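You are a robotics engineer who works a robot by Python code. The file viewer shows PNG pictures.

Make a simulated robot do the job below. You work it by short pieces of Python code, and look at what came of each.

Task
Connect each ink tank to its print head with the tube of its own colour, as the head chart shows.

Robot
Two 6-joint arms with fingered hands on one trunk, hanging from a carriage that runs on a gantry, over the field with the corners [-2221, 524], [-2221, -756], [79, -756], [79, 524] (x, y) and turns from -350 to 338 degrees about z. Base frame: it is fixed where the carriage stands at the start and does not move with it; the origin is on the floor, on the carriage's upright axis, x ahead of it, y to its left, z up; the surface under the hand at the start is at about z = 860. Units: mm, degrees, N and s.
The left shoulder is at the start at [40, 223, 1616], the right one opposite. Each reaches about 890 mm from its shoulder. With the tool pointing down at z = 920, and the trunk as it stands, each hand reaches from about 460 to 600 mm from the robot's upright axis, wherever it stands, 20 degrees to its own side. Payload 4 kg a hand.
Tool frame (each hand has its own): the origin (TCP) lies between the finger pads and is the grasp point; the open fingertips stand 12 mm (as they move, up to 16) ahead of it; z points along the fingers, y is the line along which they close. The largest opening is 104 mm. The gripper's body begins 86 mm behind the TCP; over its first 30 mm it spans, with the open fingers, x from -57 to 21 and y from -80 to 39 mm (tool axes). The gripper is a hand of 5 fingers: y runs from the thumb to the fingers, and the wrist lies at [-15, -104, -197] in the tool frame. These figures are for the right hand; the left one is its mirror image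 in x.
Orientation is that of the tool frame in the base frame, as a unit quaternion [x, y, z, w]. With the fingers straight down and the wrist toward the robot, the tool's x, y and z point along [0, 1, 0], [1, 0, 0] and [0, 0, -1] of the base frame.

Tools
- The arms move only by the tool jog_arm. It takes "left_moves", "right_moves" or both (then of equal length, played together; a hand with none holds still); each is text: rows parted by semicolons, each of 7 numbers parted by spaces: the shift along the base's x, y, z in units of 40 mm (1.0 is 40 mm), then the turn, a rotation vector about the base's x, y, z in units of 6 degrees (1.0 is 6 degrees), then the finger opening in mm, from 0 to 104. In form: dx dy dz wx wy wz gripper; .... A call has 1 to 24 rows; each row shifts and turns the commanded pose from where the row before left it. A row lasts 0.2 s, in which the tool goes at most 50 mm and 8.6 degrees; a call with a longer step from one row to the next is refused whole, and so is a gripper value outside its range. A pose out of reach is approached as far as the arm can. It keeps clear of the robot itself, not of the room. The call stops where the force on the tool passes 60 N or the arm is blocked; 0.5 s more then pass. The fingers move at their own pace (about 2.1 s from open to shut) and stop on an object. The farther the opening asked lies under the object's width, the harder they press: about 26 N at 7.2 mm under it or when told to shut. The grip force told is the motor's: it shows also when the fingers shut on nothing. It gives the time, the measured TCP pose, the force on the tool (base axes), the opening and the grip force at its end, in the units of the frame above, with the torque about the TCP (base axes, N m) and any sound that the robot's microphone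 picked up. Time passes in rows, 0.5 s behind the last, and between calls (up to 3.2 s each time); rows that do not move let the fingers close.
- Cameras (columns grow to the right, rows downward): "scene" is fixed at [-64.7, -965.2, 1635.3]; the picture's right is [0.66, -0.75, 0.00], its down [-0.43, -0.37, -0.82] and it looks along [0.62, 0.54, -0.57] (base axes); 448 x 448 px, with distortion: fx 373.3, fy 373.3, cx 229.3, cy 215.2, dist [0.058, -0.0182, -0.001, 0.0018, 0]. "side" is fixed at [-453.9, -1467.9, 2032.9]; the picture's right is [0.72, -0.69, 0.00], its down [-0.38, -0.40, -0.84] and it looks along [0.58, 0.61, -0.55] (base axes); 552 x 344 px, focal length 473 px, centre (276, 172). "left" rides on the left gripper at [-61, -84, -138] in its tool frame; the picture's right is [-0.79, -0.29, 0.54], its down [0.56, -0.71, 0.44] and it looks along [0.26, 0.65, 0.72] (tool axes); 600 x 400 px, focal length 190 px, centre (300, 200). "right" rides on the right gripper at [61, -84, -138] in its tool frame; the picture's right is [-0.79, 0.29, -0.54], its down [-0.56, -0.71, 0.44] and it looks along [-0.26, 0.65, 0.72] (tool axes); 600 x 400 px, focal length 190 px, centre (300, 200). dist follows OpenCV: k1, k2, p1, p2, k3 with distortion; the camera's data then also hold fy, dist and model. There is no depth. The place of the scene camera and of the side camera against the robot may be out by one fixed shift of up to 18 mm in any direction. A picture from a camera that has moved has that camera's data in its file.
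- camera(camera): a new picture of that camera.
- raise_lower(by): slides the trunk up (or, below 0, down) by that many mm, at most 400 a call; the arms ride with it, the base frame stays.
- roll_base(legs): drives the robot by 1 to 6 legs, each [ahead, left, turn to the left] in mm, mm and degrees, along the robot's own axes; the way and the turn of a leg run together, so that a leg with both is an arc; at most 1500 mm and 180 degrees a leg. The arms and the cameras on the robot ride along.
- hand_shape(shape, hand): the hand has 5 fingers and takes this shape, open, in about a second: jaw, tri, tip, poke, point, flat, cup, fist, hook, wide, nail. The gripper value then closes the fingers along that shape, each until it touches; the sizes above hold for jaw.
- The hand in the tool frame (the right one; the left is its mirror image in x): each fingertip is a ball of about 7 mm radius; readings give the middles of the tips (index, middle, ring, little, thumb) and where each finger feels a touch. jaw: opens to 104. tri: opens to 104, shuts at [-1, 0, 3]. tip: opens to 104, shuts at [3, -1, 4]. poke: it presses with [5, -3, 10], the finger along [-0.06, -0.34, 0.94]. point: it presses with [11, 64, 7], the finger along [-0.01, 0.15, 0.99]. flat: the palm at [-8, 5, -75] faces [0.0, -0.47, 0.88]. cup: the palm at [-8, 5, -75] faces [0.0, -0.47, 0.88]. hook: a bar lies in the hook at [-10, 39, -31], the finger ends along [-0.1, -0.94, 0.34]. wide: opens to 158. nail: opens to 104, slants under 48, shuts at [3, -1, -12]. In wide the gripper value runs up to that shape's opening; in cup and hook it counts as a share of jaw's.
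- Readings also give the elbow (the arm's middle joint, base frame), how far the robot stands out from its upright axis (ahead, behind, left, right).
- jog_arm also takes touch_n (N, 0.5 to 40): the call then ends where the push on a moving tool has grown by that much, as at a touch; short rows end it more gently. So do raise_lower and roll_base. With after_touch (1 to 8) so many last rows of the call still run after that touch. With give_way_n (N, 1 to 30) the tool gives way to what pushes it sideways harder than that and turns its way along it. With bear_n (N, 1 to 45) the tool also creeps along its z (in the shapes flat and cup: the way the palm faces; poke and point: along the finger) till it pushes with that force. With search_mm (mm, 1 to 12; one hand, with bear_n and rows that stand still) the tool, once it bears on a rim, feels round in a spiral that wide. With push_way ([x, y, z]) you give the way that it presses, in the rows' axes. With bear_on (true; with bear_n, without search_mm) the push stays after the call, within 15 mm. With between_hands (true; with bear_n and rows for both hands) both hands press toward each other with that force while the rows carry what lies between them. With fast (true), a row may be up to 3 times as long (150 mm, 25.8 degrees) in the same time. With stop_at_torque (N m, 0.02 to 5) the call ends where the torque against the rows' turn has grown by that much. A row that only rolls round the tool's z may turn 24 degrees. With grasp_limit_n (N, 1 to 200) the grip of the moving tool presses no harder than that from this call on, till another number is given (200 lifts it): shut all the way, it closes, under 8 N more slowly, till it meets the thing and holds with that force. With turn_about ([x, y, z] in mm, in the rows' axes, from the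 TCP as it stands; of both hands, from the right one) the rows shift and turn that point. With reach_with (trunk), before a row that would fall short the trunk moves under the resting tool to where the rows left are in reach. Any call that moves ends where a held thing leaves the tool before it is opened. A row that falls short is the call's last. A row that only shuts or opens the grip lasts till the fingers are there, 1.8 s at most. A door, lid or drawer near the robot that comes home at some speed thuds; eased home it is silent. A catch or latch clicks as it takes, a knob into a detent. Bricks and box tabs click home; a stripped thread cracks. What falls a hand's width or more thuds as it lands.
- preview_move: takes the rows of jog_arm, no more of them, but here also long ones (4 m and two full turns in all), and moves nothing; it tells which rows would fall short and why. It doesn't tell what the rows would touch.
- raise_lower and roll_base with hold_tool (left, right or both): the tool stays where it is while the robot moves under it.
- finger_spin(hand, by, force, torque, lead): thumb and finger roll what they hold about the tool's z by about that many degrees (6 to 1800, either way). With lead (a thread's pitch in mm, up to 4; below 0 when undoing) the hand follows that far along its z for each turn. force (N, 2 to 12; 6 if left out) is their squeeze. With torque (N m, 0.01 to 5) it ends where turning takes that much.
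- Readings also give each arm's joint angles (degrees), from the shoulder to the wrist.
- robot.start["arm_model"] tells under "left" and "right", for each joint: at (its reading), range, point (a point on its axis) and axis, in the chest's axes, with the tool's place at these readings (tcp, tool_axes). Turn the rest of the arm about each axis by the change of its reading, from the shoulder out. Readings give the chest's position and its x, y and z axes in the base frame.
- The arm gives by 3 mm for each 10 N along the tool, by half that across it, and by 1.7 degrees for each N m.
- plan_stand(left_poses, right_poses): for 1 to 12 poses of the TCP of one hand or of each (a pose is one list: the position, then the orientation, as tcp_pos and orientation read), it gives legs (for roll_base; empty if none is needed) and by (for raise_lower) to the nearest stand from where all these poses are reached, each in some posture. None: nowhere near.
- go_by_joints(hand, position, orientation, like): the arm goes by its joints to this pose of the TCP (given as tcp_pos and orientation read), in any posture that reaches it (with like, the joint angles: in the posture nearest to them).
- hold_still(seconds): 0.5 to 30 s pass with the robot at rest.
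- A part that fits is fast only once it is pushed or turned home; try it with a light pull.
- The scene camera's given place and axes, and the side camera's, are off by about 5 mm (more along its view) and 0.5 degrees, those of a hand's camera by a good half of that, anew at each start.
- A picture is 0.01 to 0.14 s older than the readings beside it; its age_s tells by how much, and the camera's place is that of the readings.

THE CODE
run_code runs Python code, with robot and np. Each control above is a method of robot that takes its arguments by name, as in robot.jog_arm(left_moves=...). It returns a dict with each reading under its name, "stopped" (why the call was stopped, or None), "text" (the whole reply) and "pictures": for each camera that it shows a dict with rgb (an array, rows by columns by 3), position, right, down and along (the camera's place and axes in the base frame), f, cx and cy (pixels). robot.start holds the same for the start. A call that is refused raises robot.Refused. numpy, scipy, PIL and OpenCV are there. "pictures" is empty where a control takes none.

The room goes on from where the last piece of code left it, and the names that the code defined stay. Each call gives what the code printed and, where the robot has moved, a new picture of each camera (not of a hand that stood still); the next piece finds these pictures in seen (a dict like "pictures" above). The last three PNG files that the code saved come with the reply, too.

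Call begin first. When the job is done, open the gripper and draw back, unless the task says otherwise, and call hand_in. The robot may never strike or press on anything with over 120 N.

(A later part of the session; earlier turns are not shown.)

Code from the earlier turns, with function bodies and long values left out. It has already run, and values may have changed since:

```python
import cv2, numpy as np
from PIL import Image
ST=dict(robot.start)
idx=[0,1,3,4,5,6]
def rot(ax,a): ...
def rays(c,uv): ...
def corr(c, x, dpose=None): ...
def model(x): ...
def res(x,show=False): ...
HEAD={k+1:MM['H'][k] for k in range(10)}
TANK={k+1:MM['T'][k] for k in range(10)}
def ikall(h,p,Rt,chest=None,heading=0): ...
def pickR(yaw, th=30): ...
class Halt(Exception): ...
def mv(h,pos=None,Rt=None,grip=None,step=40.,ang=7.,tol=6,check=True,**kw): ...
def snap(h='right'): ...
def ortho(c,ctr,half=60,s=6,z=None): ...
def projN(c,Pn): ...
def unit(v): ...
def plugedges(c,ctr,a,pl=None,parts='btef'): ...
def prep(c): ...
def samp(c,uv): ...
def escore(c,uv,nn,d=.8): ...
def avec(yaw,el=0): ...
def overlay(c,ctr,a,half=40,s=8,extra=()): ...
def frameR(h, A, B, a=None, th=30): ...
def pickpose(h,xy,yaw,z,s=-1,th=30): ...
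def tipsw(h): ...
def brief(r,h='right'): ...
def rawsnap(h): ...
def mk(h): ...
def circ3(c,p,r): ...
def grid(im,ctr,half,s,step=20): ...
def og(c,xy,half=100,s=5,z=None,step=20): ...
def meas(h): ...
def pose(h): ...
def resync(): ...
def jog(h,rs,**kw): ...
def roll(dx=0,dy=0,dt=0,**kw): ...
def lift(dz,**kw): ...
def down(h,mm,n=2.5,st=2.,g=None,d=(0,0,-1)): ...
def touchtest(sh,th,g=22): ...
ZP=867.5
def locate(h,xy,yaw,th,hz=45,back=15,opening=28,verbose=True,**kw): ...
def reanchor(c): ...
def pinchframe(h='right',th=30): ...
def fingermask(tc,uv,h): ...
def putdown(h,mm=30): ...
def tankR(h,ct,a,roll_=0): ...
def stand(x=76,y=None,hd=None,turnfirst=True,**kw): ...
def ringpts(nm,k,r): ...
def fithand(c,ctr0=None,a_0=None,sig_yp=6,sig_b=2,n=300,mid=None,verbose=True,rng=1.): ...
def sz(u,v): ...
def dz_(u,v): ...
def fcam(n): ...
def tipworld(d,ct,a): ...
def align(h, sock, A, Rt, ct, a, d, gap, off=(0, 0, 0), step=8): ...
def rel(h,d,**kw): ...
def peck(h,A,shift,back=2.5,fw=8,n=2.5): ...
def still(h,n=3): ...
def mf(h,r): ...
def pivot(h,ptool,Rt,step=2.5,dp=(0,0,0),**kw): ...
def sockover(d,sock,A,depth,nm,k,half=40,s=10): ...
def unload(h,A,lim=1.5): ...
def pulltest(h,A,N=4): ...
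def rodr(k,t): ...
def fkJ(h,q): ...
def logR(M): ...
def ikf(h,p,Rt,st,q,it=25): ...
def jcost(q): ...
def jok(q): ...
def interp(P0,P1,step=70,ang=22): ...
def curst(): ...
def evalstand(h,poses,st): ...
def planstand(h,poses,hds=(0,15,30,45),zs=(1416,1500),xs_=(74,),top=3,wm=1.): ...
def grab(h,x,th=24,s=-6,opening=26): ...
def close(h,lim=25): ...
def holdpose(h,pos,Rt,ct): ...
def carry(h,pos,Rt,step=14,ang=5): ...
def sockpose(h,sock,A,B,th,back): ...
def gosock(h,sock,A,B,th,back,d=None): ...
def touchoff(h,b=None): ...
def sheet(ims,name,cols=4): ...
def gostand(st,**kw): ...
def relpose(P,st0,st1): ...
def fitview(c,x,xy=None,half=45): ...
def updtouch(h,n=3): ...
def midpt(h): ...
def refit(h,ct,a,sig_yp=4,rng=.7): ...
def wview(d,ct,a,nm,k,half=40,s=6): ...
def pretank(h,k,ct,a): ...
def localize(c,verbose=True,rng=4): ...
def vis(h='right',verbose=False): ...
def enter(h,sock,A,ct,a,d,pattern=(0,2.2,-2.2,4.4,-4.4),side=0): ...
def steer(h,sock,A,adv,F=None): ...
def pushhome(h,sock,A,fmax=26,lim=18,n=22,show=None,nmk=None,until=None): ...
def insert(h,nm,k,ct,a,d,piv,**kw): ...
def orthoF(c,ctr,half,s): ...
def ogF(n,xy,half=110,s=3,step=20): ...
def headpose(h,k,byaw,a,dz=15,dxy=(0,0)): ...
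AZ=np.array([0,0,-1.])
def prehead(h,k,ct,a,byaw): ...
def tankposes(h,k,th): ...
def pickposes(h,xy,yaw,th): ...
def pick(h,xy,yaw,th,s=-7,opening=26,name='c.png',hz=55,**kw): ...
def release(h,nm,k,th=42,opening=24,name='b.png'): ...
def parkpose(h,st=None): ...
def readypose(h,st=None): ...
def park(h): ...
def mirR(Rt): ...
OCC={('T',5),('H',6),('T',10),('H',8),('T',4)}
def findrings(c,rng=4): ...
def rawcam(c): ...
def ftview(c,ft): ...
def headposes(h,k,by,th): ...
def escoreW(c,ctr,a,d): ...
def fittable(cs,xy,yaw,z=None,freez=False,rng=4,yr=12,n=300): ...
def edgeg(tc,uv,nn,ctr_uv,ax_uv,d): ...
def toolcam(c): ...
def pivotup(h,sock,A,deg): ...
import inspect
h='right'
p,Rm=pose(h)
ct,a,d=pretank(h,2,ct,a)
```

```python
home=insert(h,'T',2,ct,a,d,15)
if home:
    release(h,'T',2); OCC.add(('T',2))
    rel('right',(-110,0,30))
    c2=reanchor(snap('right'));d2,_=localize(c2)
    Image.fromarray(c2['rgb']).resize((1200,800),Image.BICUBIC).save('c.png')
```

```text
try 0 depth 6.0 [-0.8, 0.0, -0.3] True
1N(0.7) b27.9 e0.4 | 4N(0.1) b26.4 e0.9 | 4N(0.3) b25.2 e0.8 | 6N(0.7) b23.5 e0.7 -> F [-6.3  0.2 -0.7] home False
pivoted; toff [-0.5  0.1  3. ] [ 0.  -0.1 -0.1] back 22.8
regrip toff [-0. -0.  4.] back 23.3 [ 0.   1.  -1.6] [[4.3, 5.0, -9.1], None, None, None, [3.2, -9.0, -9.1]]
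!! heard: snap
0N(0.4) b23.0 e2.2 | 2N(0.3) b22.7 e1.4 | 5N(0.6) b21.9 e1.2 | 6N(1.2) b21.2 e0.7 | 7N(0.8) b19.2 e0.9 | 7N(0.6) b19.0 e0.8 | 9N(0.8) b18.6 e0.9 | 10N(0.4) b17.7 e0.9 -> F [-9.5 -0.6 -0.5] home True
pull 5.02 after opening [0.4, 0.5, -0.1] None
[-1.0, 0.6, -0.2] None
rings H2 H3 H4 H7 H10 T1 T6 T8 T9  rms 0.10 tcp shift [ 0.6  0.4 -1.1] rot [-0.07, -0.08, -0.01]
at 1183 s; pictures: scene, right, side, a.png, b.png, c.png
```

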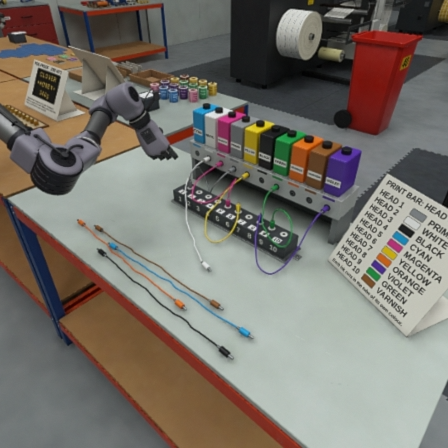

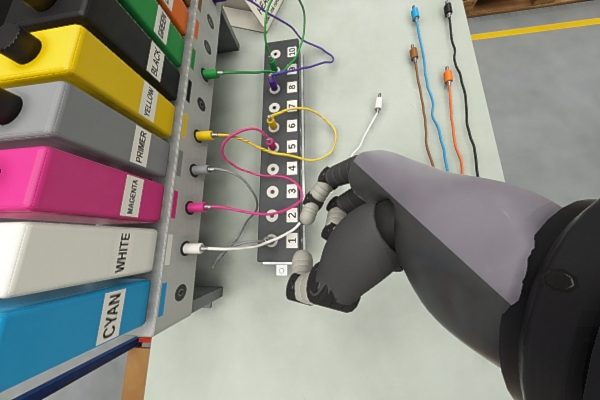

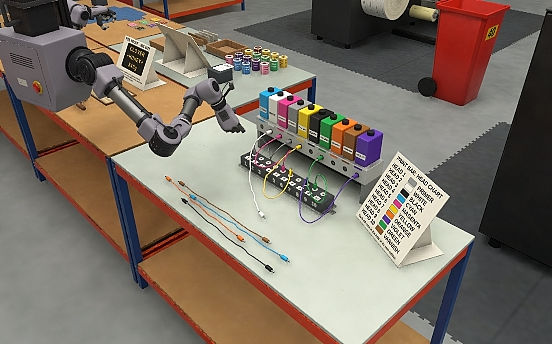

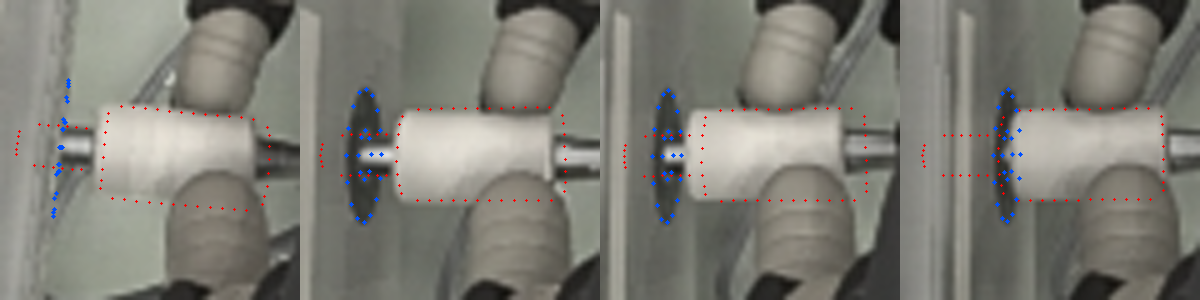

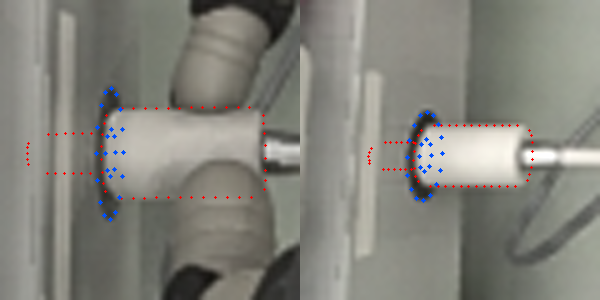

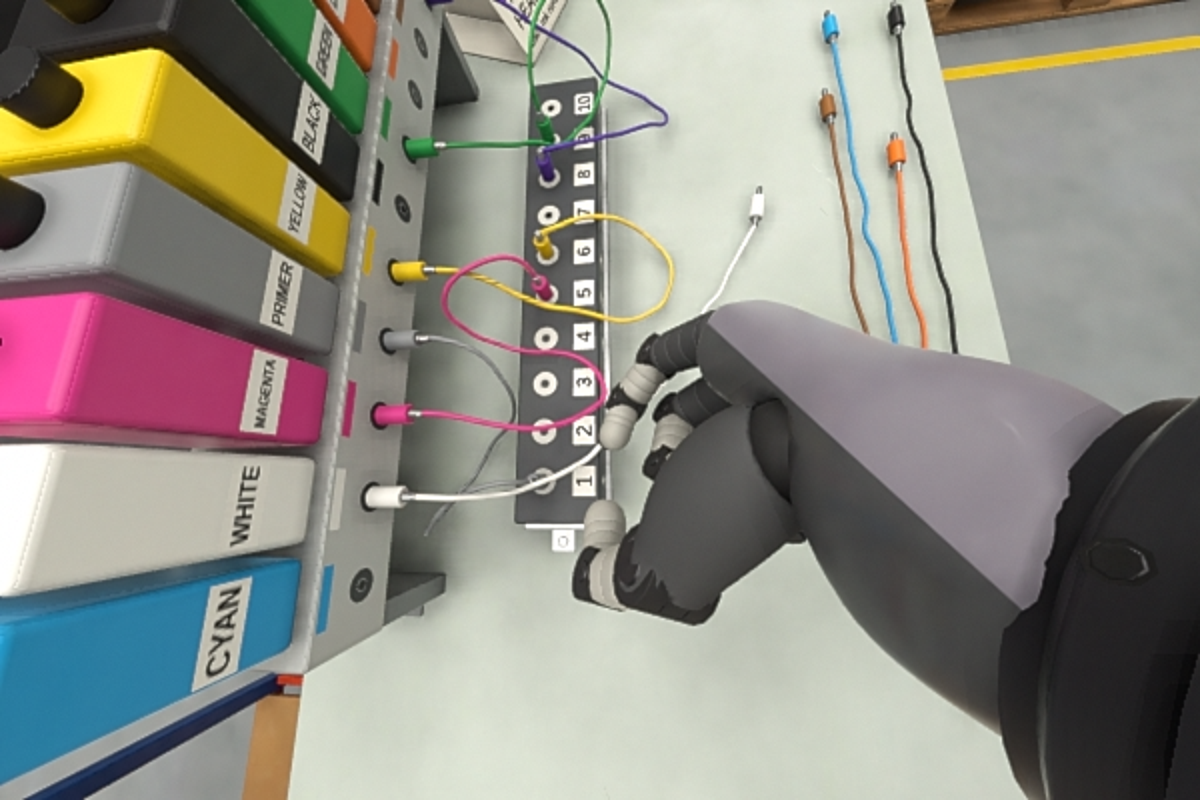

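```python
Image.fromarray(og(d2,(510,-380),half=80,s=5)).save('a.png')
xw,sc=fittable([d2],(505,-385),262,rng=15,yr=15,n=900);print(xw,sc)
Image.fromarray(fitview(d2,xw)).save('b.png')
park('right')
h='left'
st1=planstand(h,pickposes(h,xw[:2],xw[2],25),hds=(0,10),wm=.2)
st2=planstand(h,headposes(h,2,40,22),hds=(15,30,45),wm=.2,top=5)
```

```text
[ 500.7 -375.2  259.2] 4.258133411407471
0.34 [74.0, -595.0, 0.0, 1416.0] [[-7, 14, 120, 30, -76, 20], [-8, 11, 110, 29, -67, 14], [-8, 6, 101, 26, -60, 8], [-7, 8, 118, 25, -75, 16]]
0.36 [74.0, -665.0, 0.0, 1416.0] [[-10, 32, 117, 43, -66, 25], [-9, 25, 107, 42, -60, 15], [-8, 18, 98, 38, -56, 8], [-10, 25, 116, 38, -67, 22]]
0.38 [74.0, -735.0, 0.0, 1416.0] [[-12, 47, 111, 57, -55, 23], [-9, 37, 100, 55, -54, 12], [-8, 29, 93, 51, -52, 5], [-12, 40, 111, 52, -57, 22]]
0.28 [74.0, -136.0, -45.0, 1416.0] [[-13, 8, 100, -72, -50, 21], [-6, 12, 75, -85, -45, 45], [-8, 13, 87, -50, -44, 26]]
0.30 [74.0, -276.0, -30.0, 1416.0] [[-15, 14, 100, -66, -36, 20], [-7, 16, 74, -93, -30, 53], [-6, 15, 86, -40, -31, 13]]
0.31 [74.0, -206.0, -45.0, 1416.0] [[-23, 20, 105, -66, -52, 29], [-15, 20, 79, -81, -44, 50], [-17, 23, 91, -46, -43, 33]]
0.33 [74.0, -346.0, -30.0, 1416.0] [[-23, 29, 101, -64, -38, 34], [-12, 26, 74, -91, -29, 62], [-13, 26, 86, -38, -27, 23]]
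0.33 [74.0, -276.0, -45.0, 1416.0] [[-34, 34, 107, -62, -57, 43], [-23, 28, 81, -78, -45, 59], [-27, 34, 92, -45, -41, 47]]
at 1189 s; pictures: scene, right, side, a.png, b.png
```

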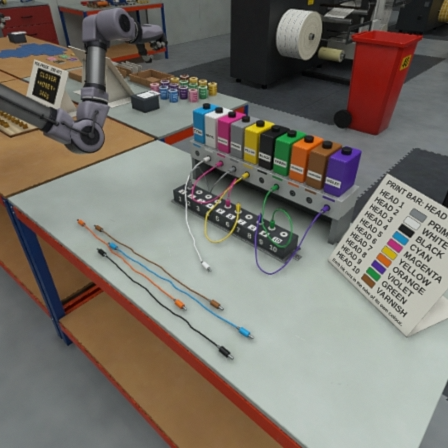

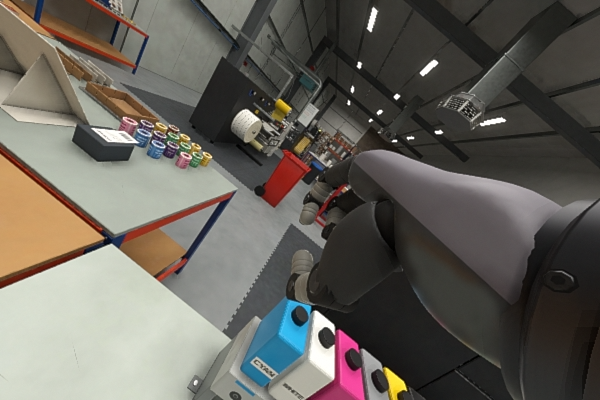

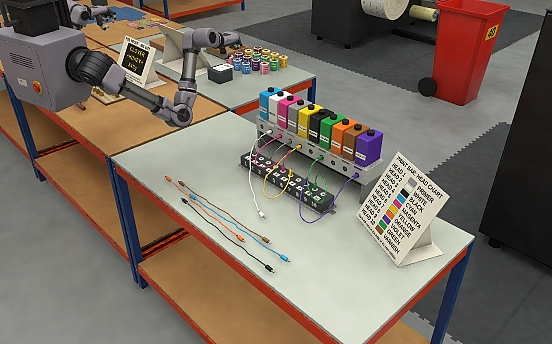

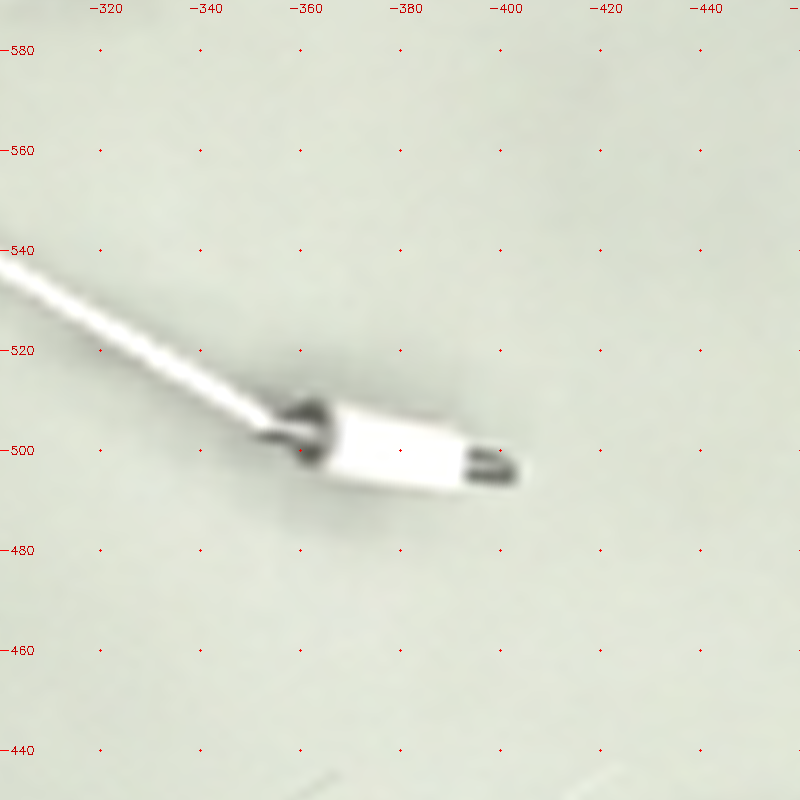

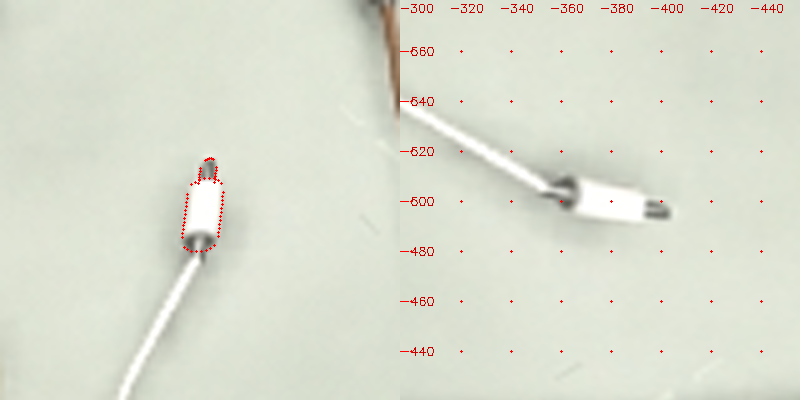

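```python
stand(74,310,0);stand(74,-600,0)
h='left'
mv(h,*readypose(h))
mv(h,*pickpose(h,xw[:2],xw[2],ZP+120,s=-24,th=26))
x,c=locate(h,xw[:2],xw[2],26,hz=55,back=28,opening=24,rng=2.5,yr=5)
Image.fromarray(np.hstack([fitview(c,x),fitview(c,xw)])).save('a.png')
```

```text
plug [ 501.1 -373.4  258.8] score 3.95
at 1199 s; pictures: scene, right, left, side, a.png
```

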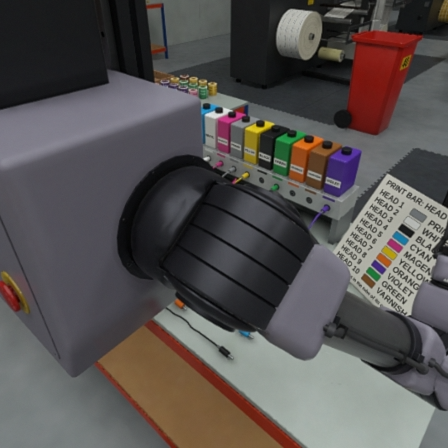

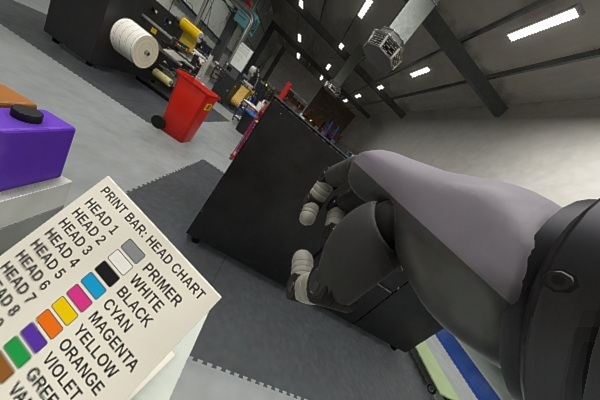

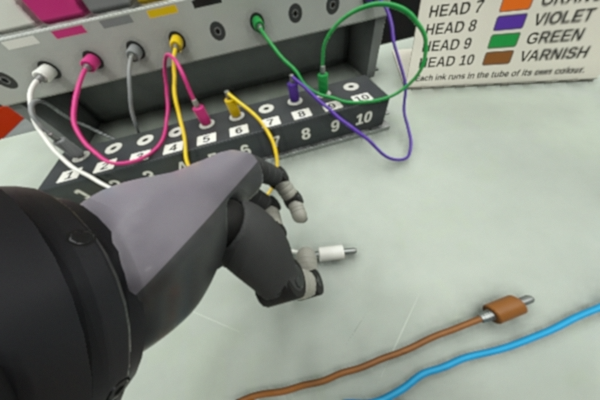

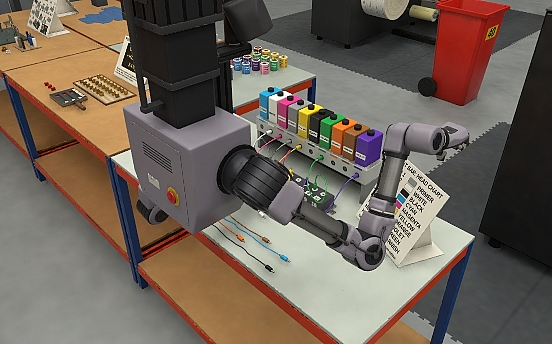

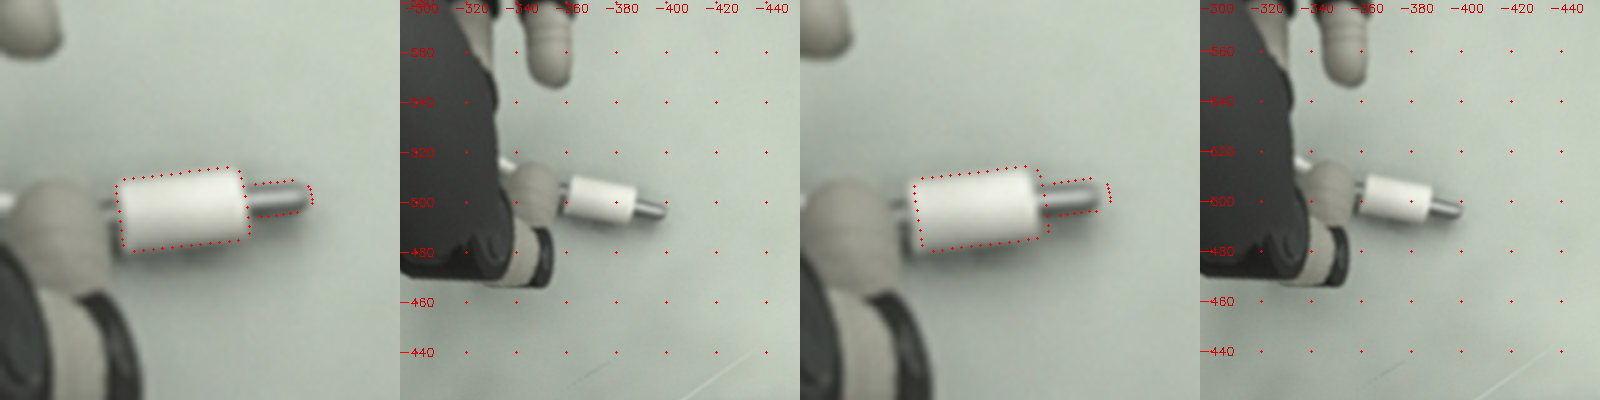

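```python
ct,a=pick(h,x[:2],x[2],25,s=-7,opening=24,rng=2,yr=4)
p,Rm=pose(h);carry(h,p+Rm@pinchframe(h)[0]+[10,15,90],Rm)
k=2;byaw=30
st2=planstand(h,headposes(h,2,byaw,22),hds=(15,30,45),wm=.2,top=5)
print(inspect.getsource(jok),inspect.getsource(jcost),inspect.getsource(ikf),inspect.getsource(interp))
```

```text
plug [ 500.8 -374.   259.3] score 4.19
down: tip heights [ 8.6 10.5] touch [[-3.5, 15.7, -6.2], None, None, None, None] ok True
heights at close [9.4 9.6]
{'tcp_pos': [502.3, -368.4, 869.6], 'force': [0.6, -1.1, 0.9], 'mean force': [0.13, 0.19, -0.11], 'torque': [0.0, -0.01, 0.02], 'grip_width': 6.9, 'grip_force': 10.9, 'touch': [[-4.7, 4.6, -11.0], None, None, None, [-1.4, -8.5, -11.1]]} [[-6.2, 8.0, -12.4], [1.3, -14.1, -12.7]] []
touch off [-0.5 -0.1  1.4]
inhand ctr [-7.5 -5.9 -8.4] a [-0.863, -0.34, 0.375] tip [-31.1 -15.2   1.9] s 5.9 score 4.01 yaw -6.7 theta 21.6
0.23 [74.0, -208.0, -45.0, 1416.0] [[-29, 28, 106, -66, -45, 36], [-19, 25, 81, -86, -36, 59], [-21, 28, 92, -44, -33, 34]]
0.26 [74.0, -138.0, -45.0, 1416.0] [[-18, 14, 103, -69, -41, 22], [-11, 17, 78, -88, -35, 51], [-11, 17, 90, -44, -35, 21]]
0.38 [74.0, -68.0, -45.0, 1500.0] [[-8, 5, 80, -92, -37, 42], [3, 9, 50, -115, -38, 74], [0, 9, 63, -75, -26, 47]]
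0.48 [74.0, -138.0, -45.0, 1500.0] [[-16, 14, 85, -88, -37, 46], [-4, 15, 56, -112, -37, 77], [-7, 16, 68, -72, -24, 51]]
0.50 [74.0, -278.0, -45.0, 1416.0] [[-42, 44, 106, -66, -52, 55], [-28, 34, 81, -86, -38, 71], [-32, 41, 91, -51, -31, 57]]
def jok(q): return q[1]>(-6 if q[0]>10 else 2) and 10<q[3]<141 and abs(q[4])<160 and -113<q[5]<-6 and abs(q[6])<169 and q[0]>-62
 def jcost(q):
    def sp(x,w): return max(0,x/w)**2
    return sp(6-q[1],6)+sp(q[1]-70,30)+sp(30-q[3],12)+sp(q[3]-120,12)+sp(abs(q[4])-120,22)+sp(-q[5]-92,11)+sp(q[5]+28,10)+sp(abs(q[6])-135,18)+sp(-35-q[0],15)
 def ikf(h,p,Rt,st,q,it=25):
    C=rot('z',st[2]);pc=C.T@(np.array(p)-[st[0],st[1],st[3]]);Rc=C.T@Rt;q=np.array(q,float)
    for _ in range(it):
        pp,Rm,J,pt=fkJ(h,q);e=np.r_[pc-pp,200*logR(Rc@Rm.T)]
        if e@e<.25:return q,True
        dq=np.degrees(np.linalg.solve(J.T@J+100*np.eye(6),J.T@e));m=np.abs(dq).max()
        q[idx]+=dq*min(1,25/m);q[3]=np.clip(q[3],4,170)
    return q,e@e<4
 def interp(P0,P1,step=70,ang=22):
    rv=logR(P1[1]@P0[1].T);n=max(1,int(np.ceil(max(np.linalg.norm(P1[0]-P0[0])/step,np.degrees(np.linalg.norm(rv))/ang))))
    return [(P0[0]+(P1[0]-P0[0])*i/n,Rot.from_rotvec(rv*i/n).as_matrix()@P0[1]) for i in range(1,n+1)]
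at 1210 s; pictures: scene, left, side, c.png
```

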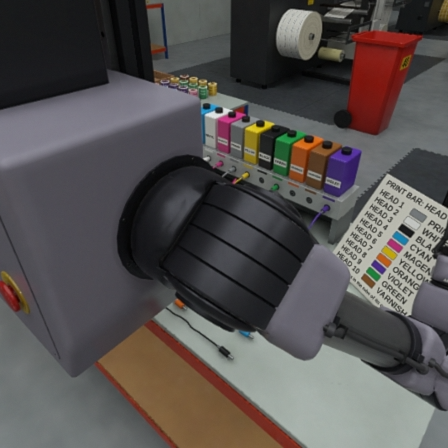

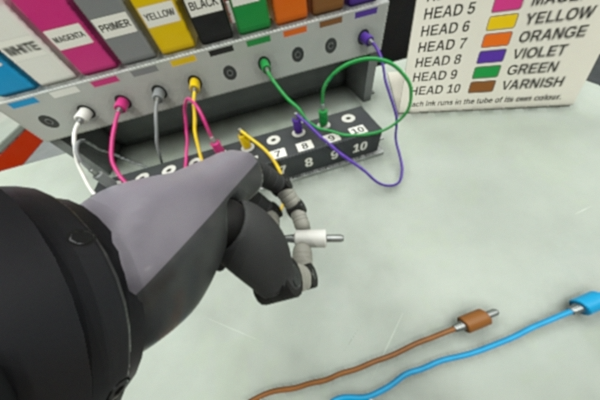

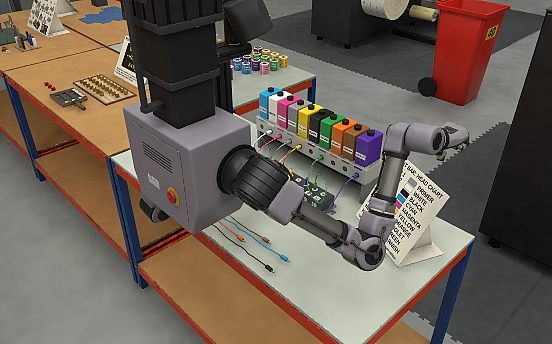

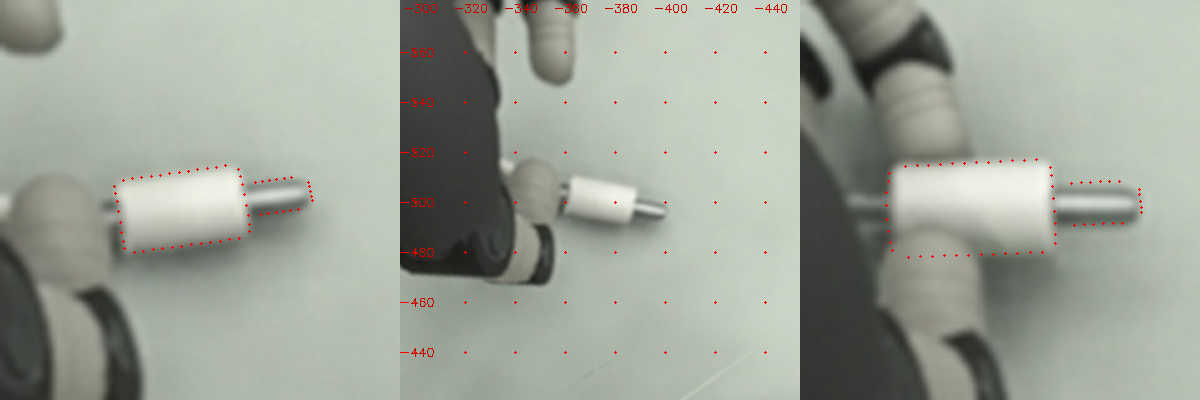

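```python
def simseq(h,seq,q=None,st=None,P=None,verbose=False):
    # seq items: ('mv',pose) ('hold',stand) ('ride',stand); stands move one coordinate group at a time as given
    q=np.array(ST[h+'_joint angles'],float) if q is None else q;st=np.array(curst() if st is None else st,float);P=P or pose(h);cs=[0]
    for kind,v in seq:
        if kind=='mv':
            for Pn in interp(P,v,50,12):
                q,ok=ikf(h,*Pn,st,q)
                if not(ok and jok(q)):
                    if verbose:print('fail',kind,np.round(q).tolist())
                    return 1e9,q
                cs.append(jcost(q))
            P=v
        elif kind=='hold':
            v=np.array(v,float);n=int(max(np.hypot(*(v-st)[:2])/50,abs(v[2]-st[2])/6))+1
            for i in range(1,n+1):
                q,ok=ikf(h,*P,st+(v-st)*i/n,q)
                if not(ok and jok(q)):
                    if verbose:print('fail',kind,v,np.round(q).tolist())
                    return 1e9,q
                cs.append(jcost(q))
            st=v
        else:
            v=np.array(v,float);C=rot('z',v[2]-st[2]);o0=np.array([st[0],st[1],st[3]]);o1=np.array([v[0],v[1],v[3]]);P=(o1+C@(P[0]-o0),C@P[1]);st=v
        if verbose:print(kind,np.round(st).tolist(),np.round(P[0]).tolist(),np.round(q[idx]).astype(int).tolist(),'%.1f'%max(cs))
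    return max(cs),q
pc=pinchframe(h)[0];byaw=33
Rh=frameR(h,AZ,avec(byaw),a);R1=pose(h)[1]
HP=lambda pos,R_:(np.array(pos,float)-R_@pc,R_)
out=[]
for hd in (-10,-20,-30,-40):
  for y1 in (-440,-370,-300,-230):
    for R1_ in (R1,rot('z',-20)@R1):
      seq=[('mv',HP((580,-340,1050),R1_)),('ride',(74,-420,0,1416)),('hold',(74,-420,hd*.5,1416)),('hold',(74,y1,hd*.5,1416)),('hold',(74,y1,hd,1416)),('mv',HP((640,-150,1065),Rh)),('hold',(74,y1,-42,1416)),('hold',(74,-210,-42,1416)),('mv',HP(HEAD[2]+[-5,-10,90],Rh)),('mv',HP(HEAD[2]+[0,0,22],Rh))]
      cc,q=simseq(h,seq)
      if cc<1e8: out.append((cc,hd,y1,seq))
out.sort(key=lambda t:t[0]);print([o[:3] for o in out[:6]])
if out: simseq(h,out[0][3],verbose=True)
```

```text
[(np.float64(1.5268509436517292), -30, -300)]
mv [78.0, -591.0, 0.0, 1419.0] [580.0, -342.0, 1037.0] [9, 14, 114, 31, -86, 22] 0.0
ride [74.0, -420.0, 0.0, 1416.0] [577.0, -174.0, 1035.0] [9, 14, 114, 31, -86, 22] 0.0
hold [74.0, -420.0, -15.0, 1416.0] [577.0, -174.0, 1035.0] [-21, 55, 125, 40, -52, 58] 0.2
hold [74.0, -300.0, -15.0, 1416.0] [577.0, -174.0, 1035.0] [-2, 11, 126, 18, -84, 35] 0.3
hold [74.0, -300.0, -30.0, 1416.0] [577.0, -174.0, 1035.0] [-38, 60, 133, 15, -50, 92] 1.3
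mv [74.0, -300.0, -30.0, 1416.0] [651.0, -144.0, 1063.0] [-26, 20, 111, -71, -32, 33] 1.5
hold [74.0, -300.0, -42.0, 1416.0] [651.0, -144.0, 1063.0] [-44, 39, 115, -71, -54, 54] 1.5
hold [74.0, -210.0, -42.0, 1416.0] [651.0, -144.0, 1063.0] [-27, 15, 113, -74, -42, 31] 1.5
mv [74.0, -210.0, -42.0, 1416.0] [733.0, -127.0, 1006.0] [-19, 24, 93, -78, -39, 48] 1.5
mv [74.0, -210.0, -42.0, 1416.0] [738.0, -117.0, 938.0] [-16, 23, 78, -95, -37, 69] 1.5
at 1210 s; pictures: none, as the robot has not moved
```

```python
def runseq(h,seq,held=True):
    for kind,v in seq:
        if kind=='mv':
            r=mv(h,v[0],v[1],step=14 if held else 35,ang=5)
            if held and (r[h+'_grip_width']<3.5 or not r.get(h+'_touch')): raise Halt('lost it? '+r['text'])
        elif kind=='hold': stand(v[0],v[1],v[2],hold_tool=h)
        else: stand(v[0],v[1],v[2])
        print(kind,np.round(curst()).tolist(),np.round(pose(h)[0]).tolist(),ST[h+'_joint angles'],ST[h+'_force'])
seq=out[0][3]
runseq(h,seq[:-1])
c=reanchor(snap(h));d,_=localize(c)
Image.fromarray(c['rgb']).resize((1200,800),Image.BICUBIC).save('b.png')
```

```text
mv [78.0, -591.0, 0.0, 1419.0] [580.0, -342.0, 1037.0] [9.2, 12.9, 0.0, 114.0, 30.5, -86.3, 21.5] [-0.4, 0.3, 0.0]
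ride [73.0, -419.0, 0.0, 1416.0] [576.0, -174.0, 1036.0] [9.2, 12.8, 0.0, 114.0, 30.4, -86.3, 21.4] [-0.2, 0.6, 0.4]
hold [71.0, -418.0, -15.0, 1416.0] [575.0, -175.0, 1036.0] [-21.1, 55.2, 0.0, 125.1, 40.3, -52.7, 58.0] [0.7, -0.8, 0.4]
hold [75.0, -300.0, -15.0, 1417.0] [574.0, -175.0, 1037.0] [-2.8, 11.0, 0.0, 126.7, 18.2, -84.4, 35.6] [-0.4, 0.2, -0.8]
hold [71.0, -305.0, -30.0, 1417.0] [574.0, -175.0, 1037.0] [-40.9, 63.3, 0.0, 133.5, 12.2, -48.3, 96.6] [0.2, -0.5, -0.5]
mv [71.0, -305.0, -30.0, 1417.0] [651.0, -144.0, 1063.0] [-26.8, 21.8, 0.0, 110.7, -72.4, -31.6, 35.6] [-0.6, 0.2, -0.6]
hold [76.0, -302.0, -42.0, 1417.0] [652.0, -143.0, 1062.0] [-44.7, 39.9, 0.0, 114.6, -71.4, -54.7, 56.4] [1.0, -0.3, -0.5]
hold [72.0, -212.0, -42.0, 1418.0] [650.0, -145.0, 1063.0] [-27.7, 15.5, 0.0, 112.9, -74.5, -42.3, 32.5] [0.6, -0.4, -0.1]
mv [72.0, -212.0, -42.0, 1418.0] [733.0, -127.0, 1006.0] [-19.2, 24.8, 0.0, 92.8, -78.3, -38.7, 50.2] [-1.0, 0.2, -0.3]
rings H3 H4 T1 T6 T8  rms 0.05 tcp shift [-0.3  0.7  1.5] rot [-0.08, -0.1, -0.02]
at 1235 s; pictures: scene, right, left, side, b.png
```

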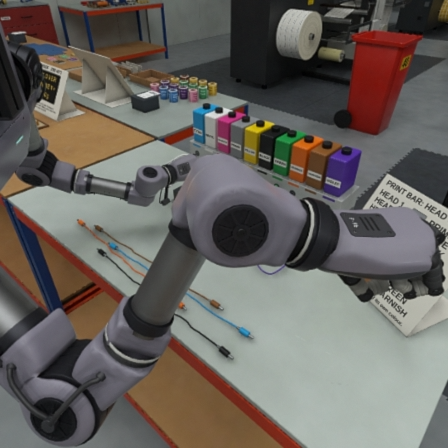

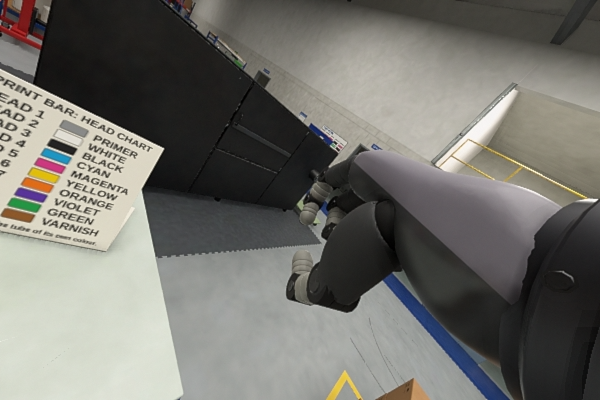

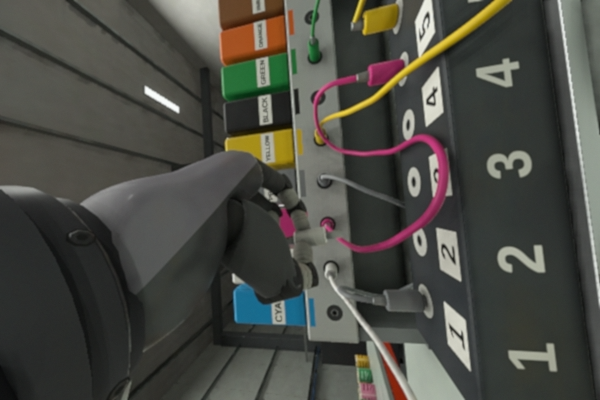

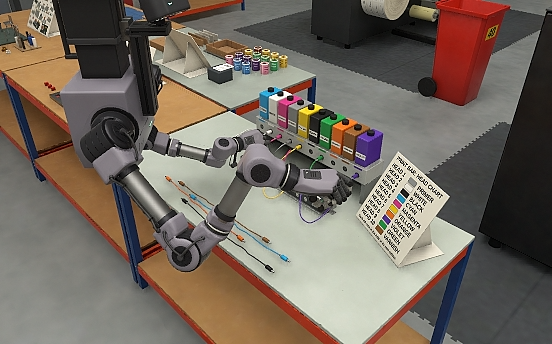

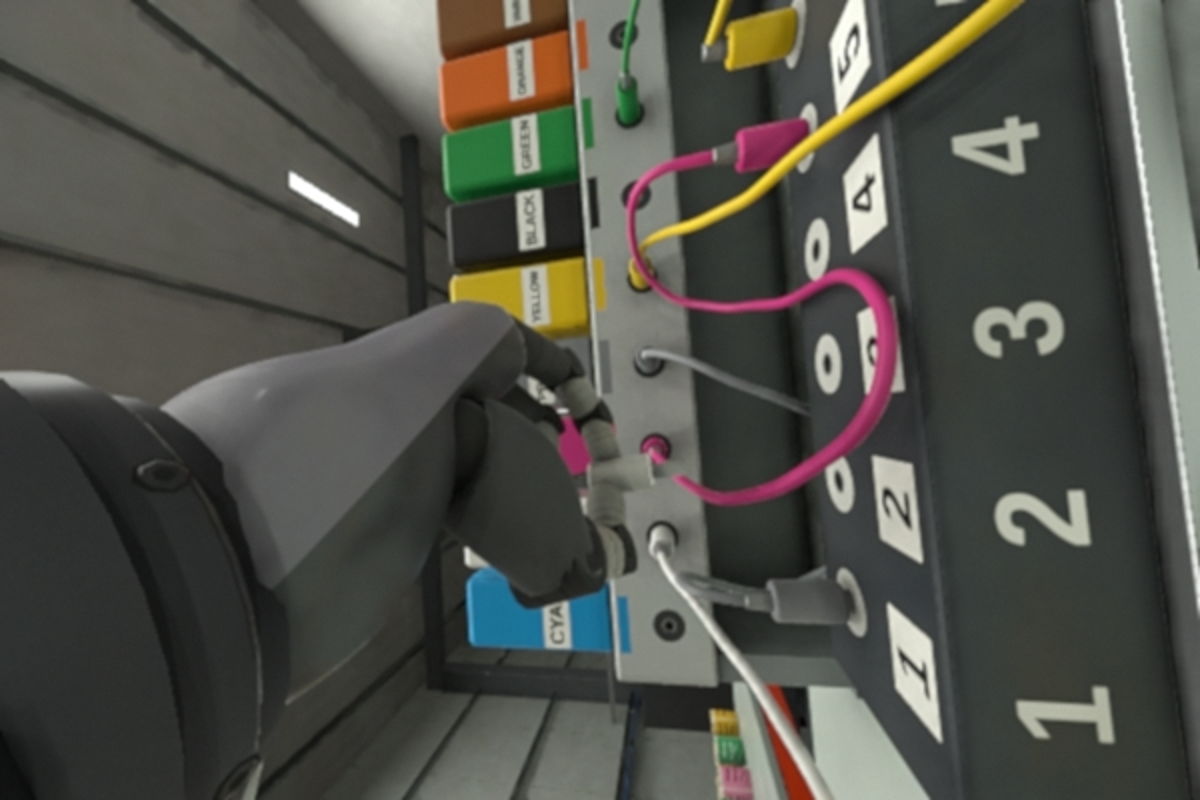

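```python
print('toff',updtouch(h))
off=np.array([-2,-12.,0])
align(h,HEAD[k],AZ,frameR(h,AZ,avec(byaw),a),ct,a,d,30,off=off)
ct1,a1,d=refit(h,ct,a,4,.6);i1=wview(d,ct1,a1,'H',k);f1=d['rgb']
align(h,HEAD[k],AZ,frameR(h,AZ,avec(byaw),a),ct,a,d,10,off=off)
ct2,a2,d=refit(h,ct,a,4,.6);i2=wview(d,ct2,a2,'H',k);print(ST[h+'_force'],ST[h+'_touch'])
Image.fromarray(np.hstack([i1,i2])).save('a.png');Image.fromarray(d['rgb']).resize((1200,800),Image.BICUBIC).save('b.png')
```

```text
toff [0.9 0.2 2.8]
inhand ctr [-8.1 -3.9 -7.8] a [-0.878, -0.296, 0.376] tip [-32.1 -12.    2.5] s 6.1 score 3.44 yaw -4.0 theta 21.5
rings H2 H3 H4 T1 T6 T8  rms 0.06 tcp shift [0.2 0.9 1.5] rot [-0.04, 0.02, 0.2]
inhand ctr [-7.4 -4.7 -7.2] a [-0.892, -0.248, 0.377] tip [-31.8 -11.5   3.1] s 5.9 score 3.61 yaw -1.2 theta 21.5
rings T6 T8  rms 0.09 tcp shift [1.4 0.7 1.8] rot [-0.13, -0.0, 0.19]
[0.1, -0.5, 0.4] [[-4.4, 3.9, -9.5], None, None, None, [-1.1, -8.8, -10.1]]
at 1238 s; pictures: scene, left, side, a.png, b.png
```

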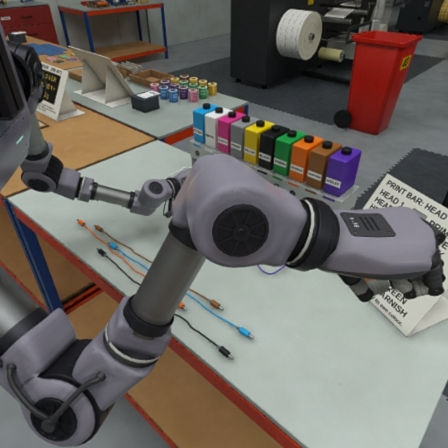

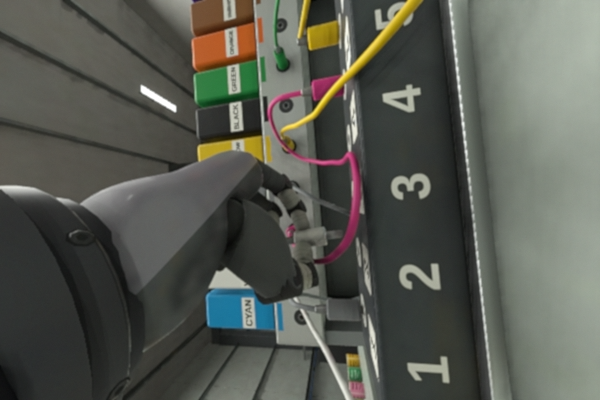

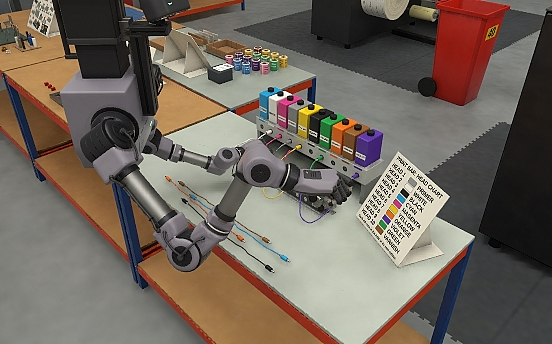

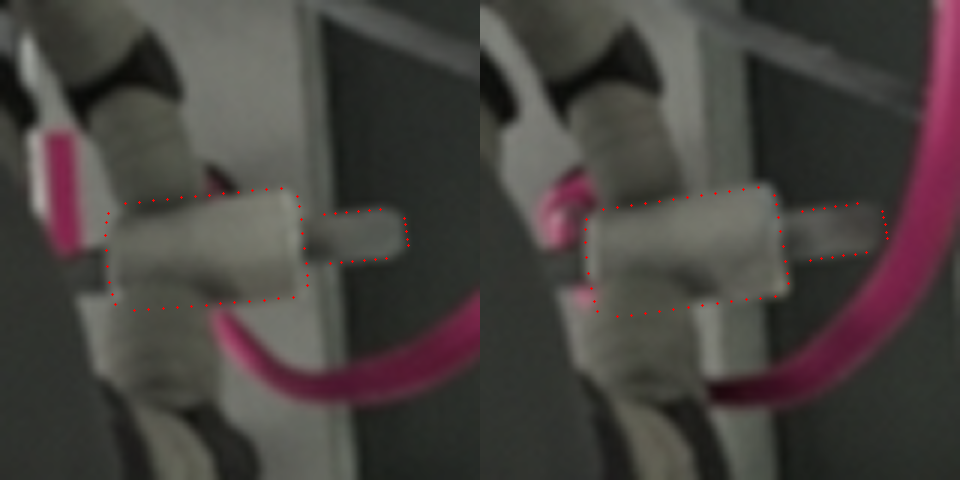

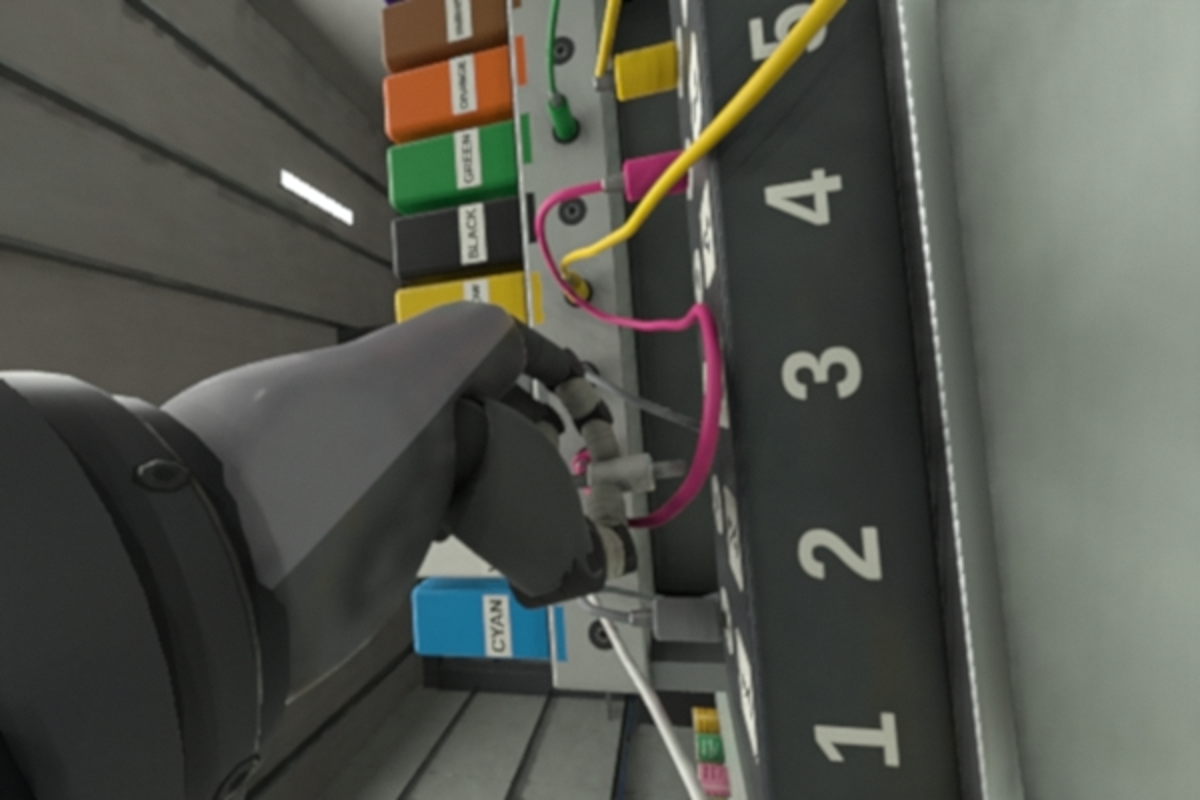

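```python
ct=(ct1+ct2)/2;a=unit(a1+2*a2)
align(h,HEAD[k],AZ,frameR(h,AZ,avec(byaw),a),ct,a,d,9,step=4)
ct3,a3,d=refit(h,ct,a,2,.4);t,aw=tipworld(d,ct,a);print(t-HEAD[k],aw)
Image.fromarray(wview(d,ct,a,'H',k)).save('c.png')
home=insert(h,'H',k,ct,a,d,20)
print(home,ST[h+'_touch'],ST[h+'_force'])
```

```text
inhand ctr [-7.3 -4.7 -7.2] a [-0.895, -0.238, 0.376] tip [-31.7 -11.2   3. ] s 5.8 score 3.59 yaw -0.6 theta 21.5
rings T1 T6 T8  rms 0.04 tcp shift [1.  0.9 1.2] rot [-0.19, 0.05, 0.09]
[-0.3 -0.3  8.2] [-0. -0. -1.]
try 0 depth 6.7 [-0.3, -0.8, 2.5] False
3N(1.0) b27.5 e0.3 | 4N(0.7) b26.0 e0.5 | 4N(1.3) b24.4 e0.6 | 7N(0.9) b23.8 e1.7 -> F [ 0.4 -0.8  6.6] home False
pivoted; toff [0.5 0.1 4. ] [0.  0.5 2.8] back 21.8
regrip toff [0.5 0.1 1.7] back 25.9 [0.3 0.6 0. ] [[-5.4, 5.1, -11.2], None, None, None, [-1.4, -9.0, -9.8]]
!! heard: snap
0N(1.7) b26.0 e0.4 | 4N(2.1) b25.5 e1.3 | 6N(0.3) b25.2 e0.8 | 8N(1.4) b25.3 e1.4 | 9N(1.0) b24.1 e0.9 | 10N(1.6) b22.9 e0.2 | 12N(1.5) b23.0 e0.1 | 13N(0.7) b21.6 e0.3 -> F [ 0.7 -1.2 10.7] home True
True [[-4.3, 5.8, -8.0], None, None, None, [1.6, -8.2, -10.2]] [-0.4, -2.5, 11.6]
at 1265 s; pictures: scene, left, side, c.png, a.png
```

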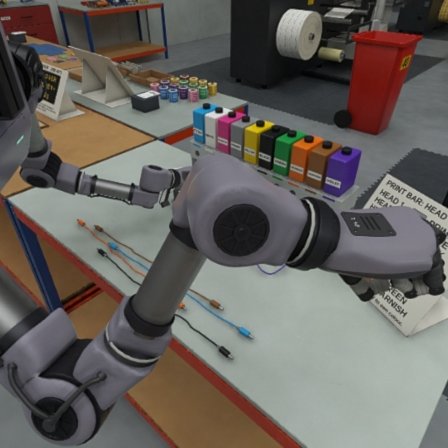

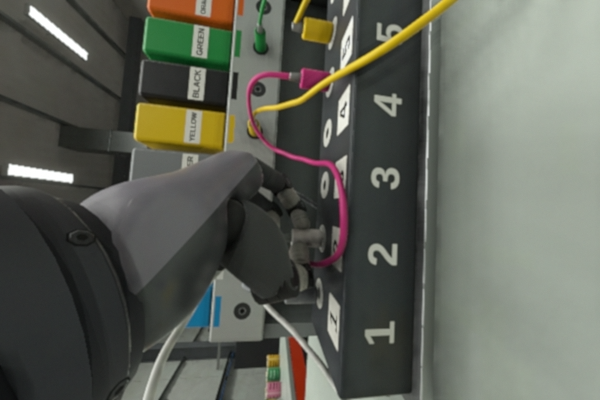

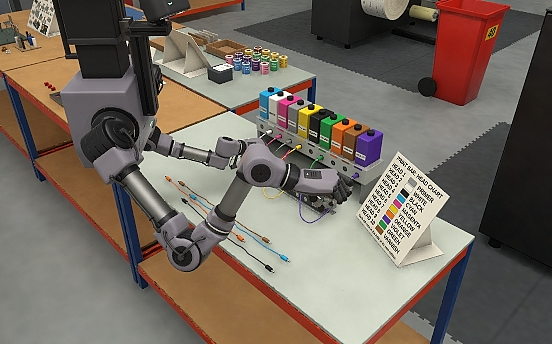

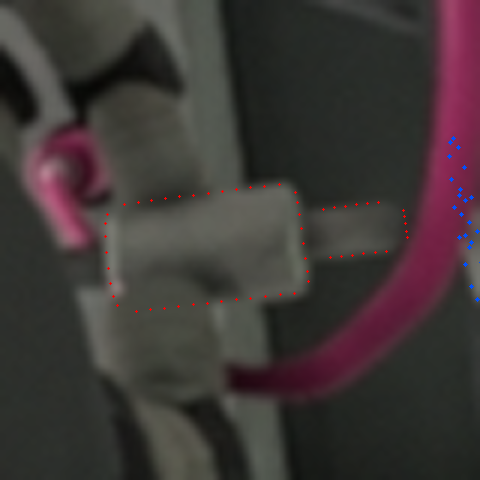

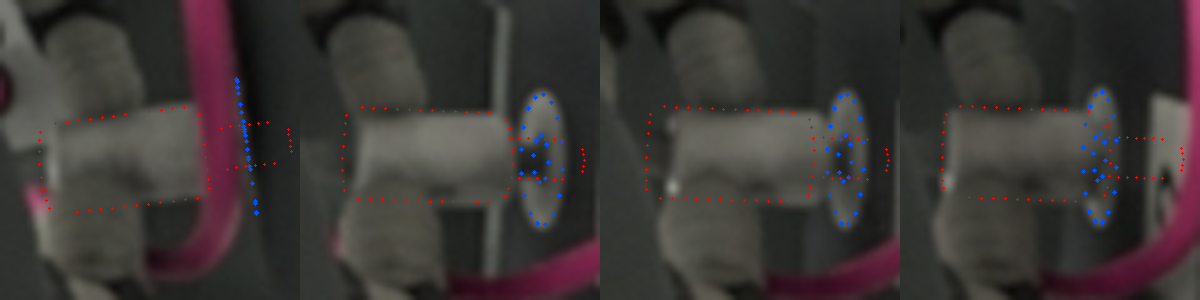

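```python
cfin=snap(h)
release(h,'H',k,opening=22); OCC.add(('H',k))
r=rel(h,(-40,-15,40),step=12,touch_n=4);print(r['stopped'],r[h+'_force'])
c=snap(h);Image.fromarray(c['rgb']).resize((1200,800),Image.BICUBIC).save('c.png')
Image.fromarray(cfin['rgb'][130:330,200:400]).resize((1000,1000),Image.BICUBIC).save('a.png')
```

```text
pull 3.79 after opening [-1.5, -0.1, -0.1] None
[0.2, 0.8, 0.0] None
None [0.0, 0.8, 0.2]
at 1282 s; pictures: scene, left, side, b.png, c.png, a.png
```

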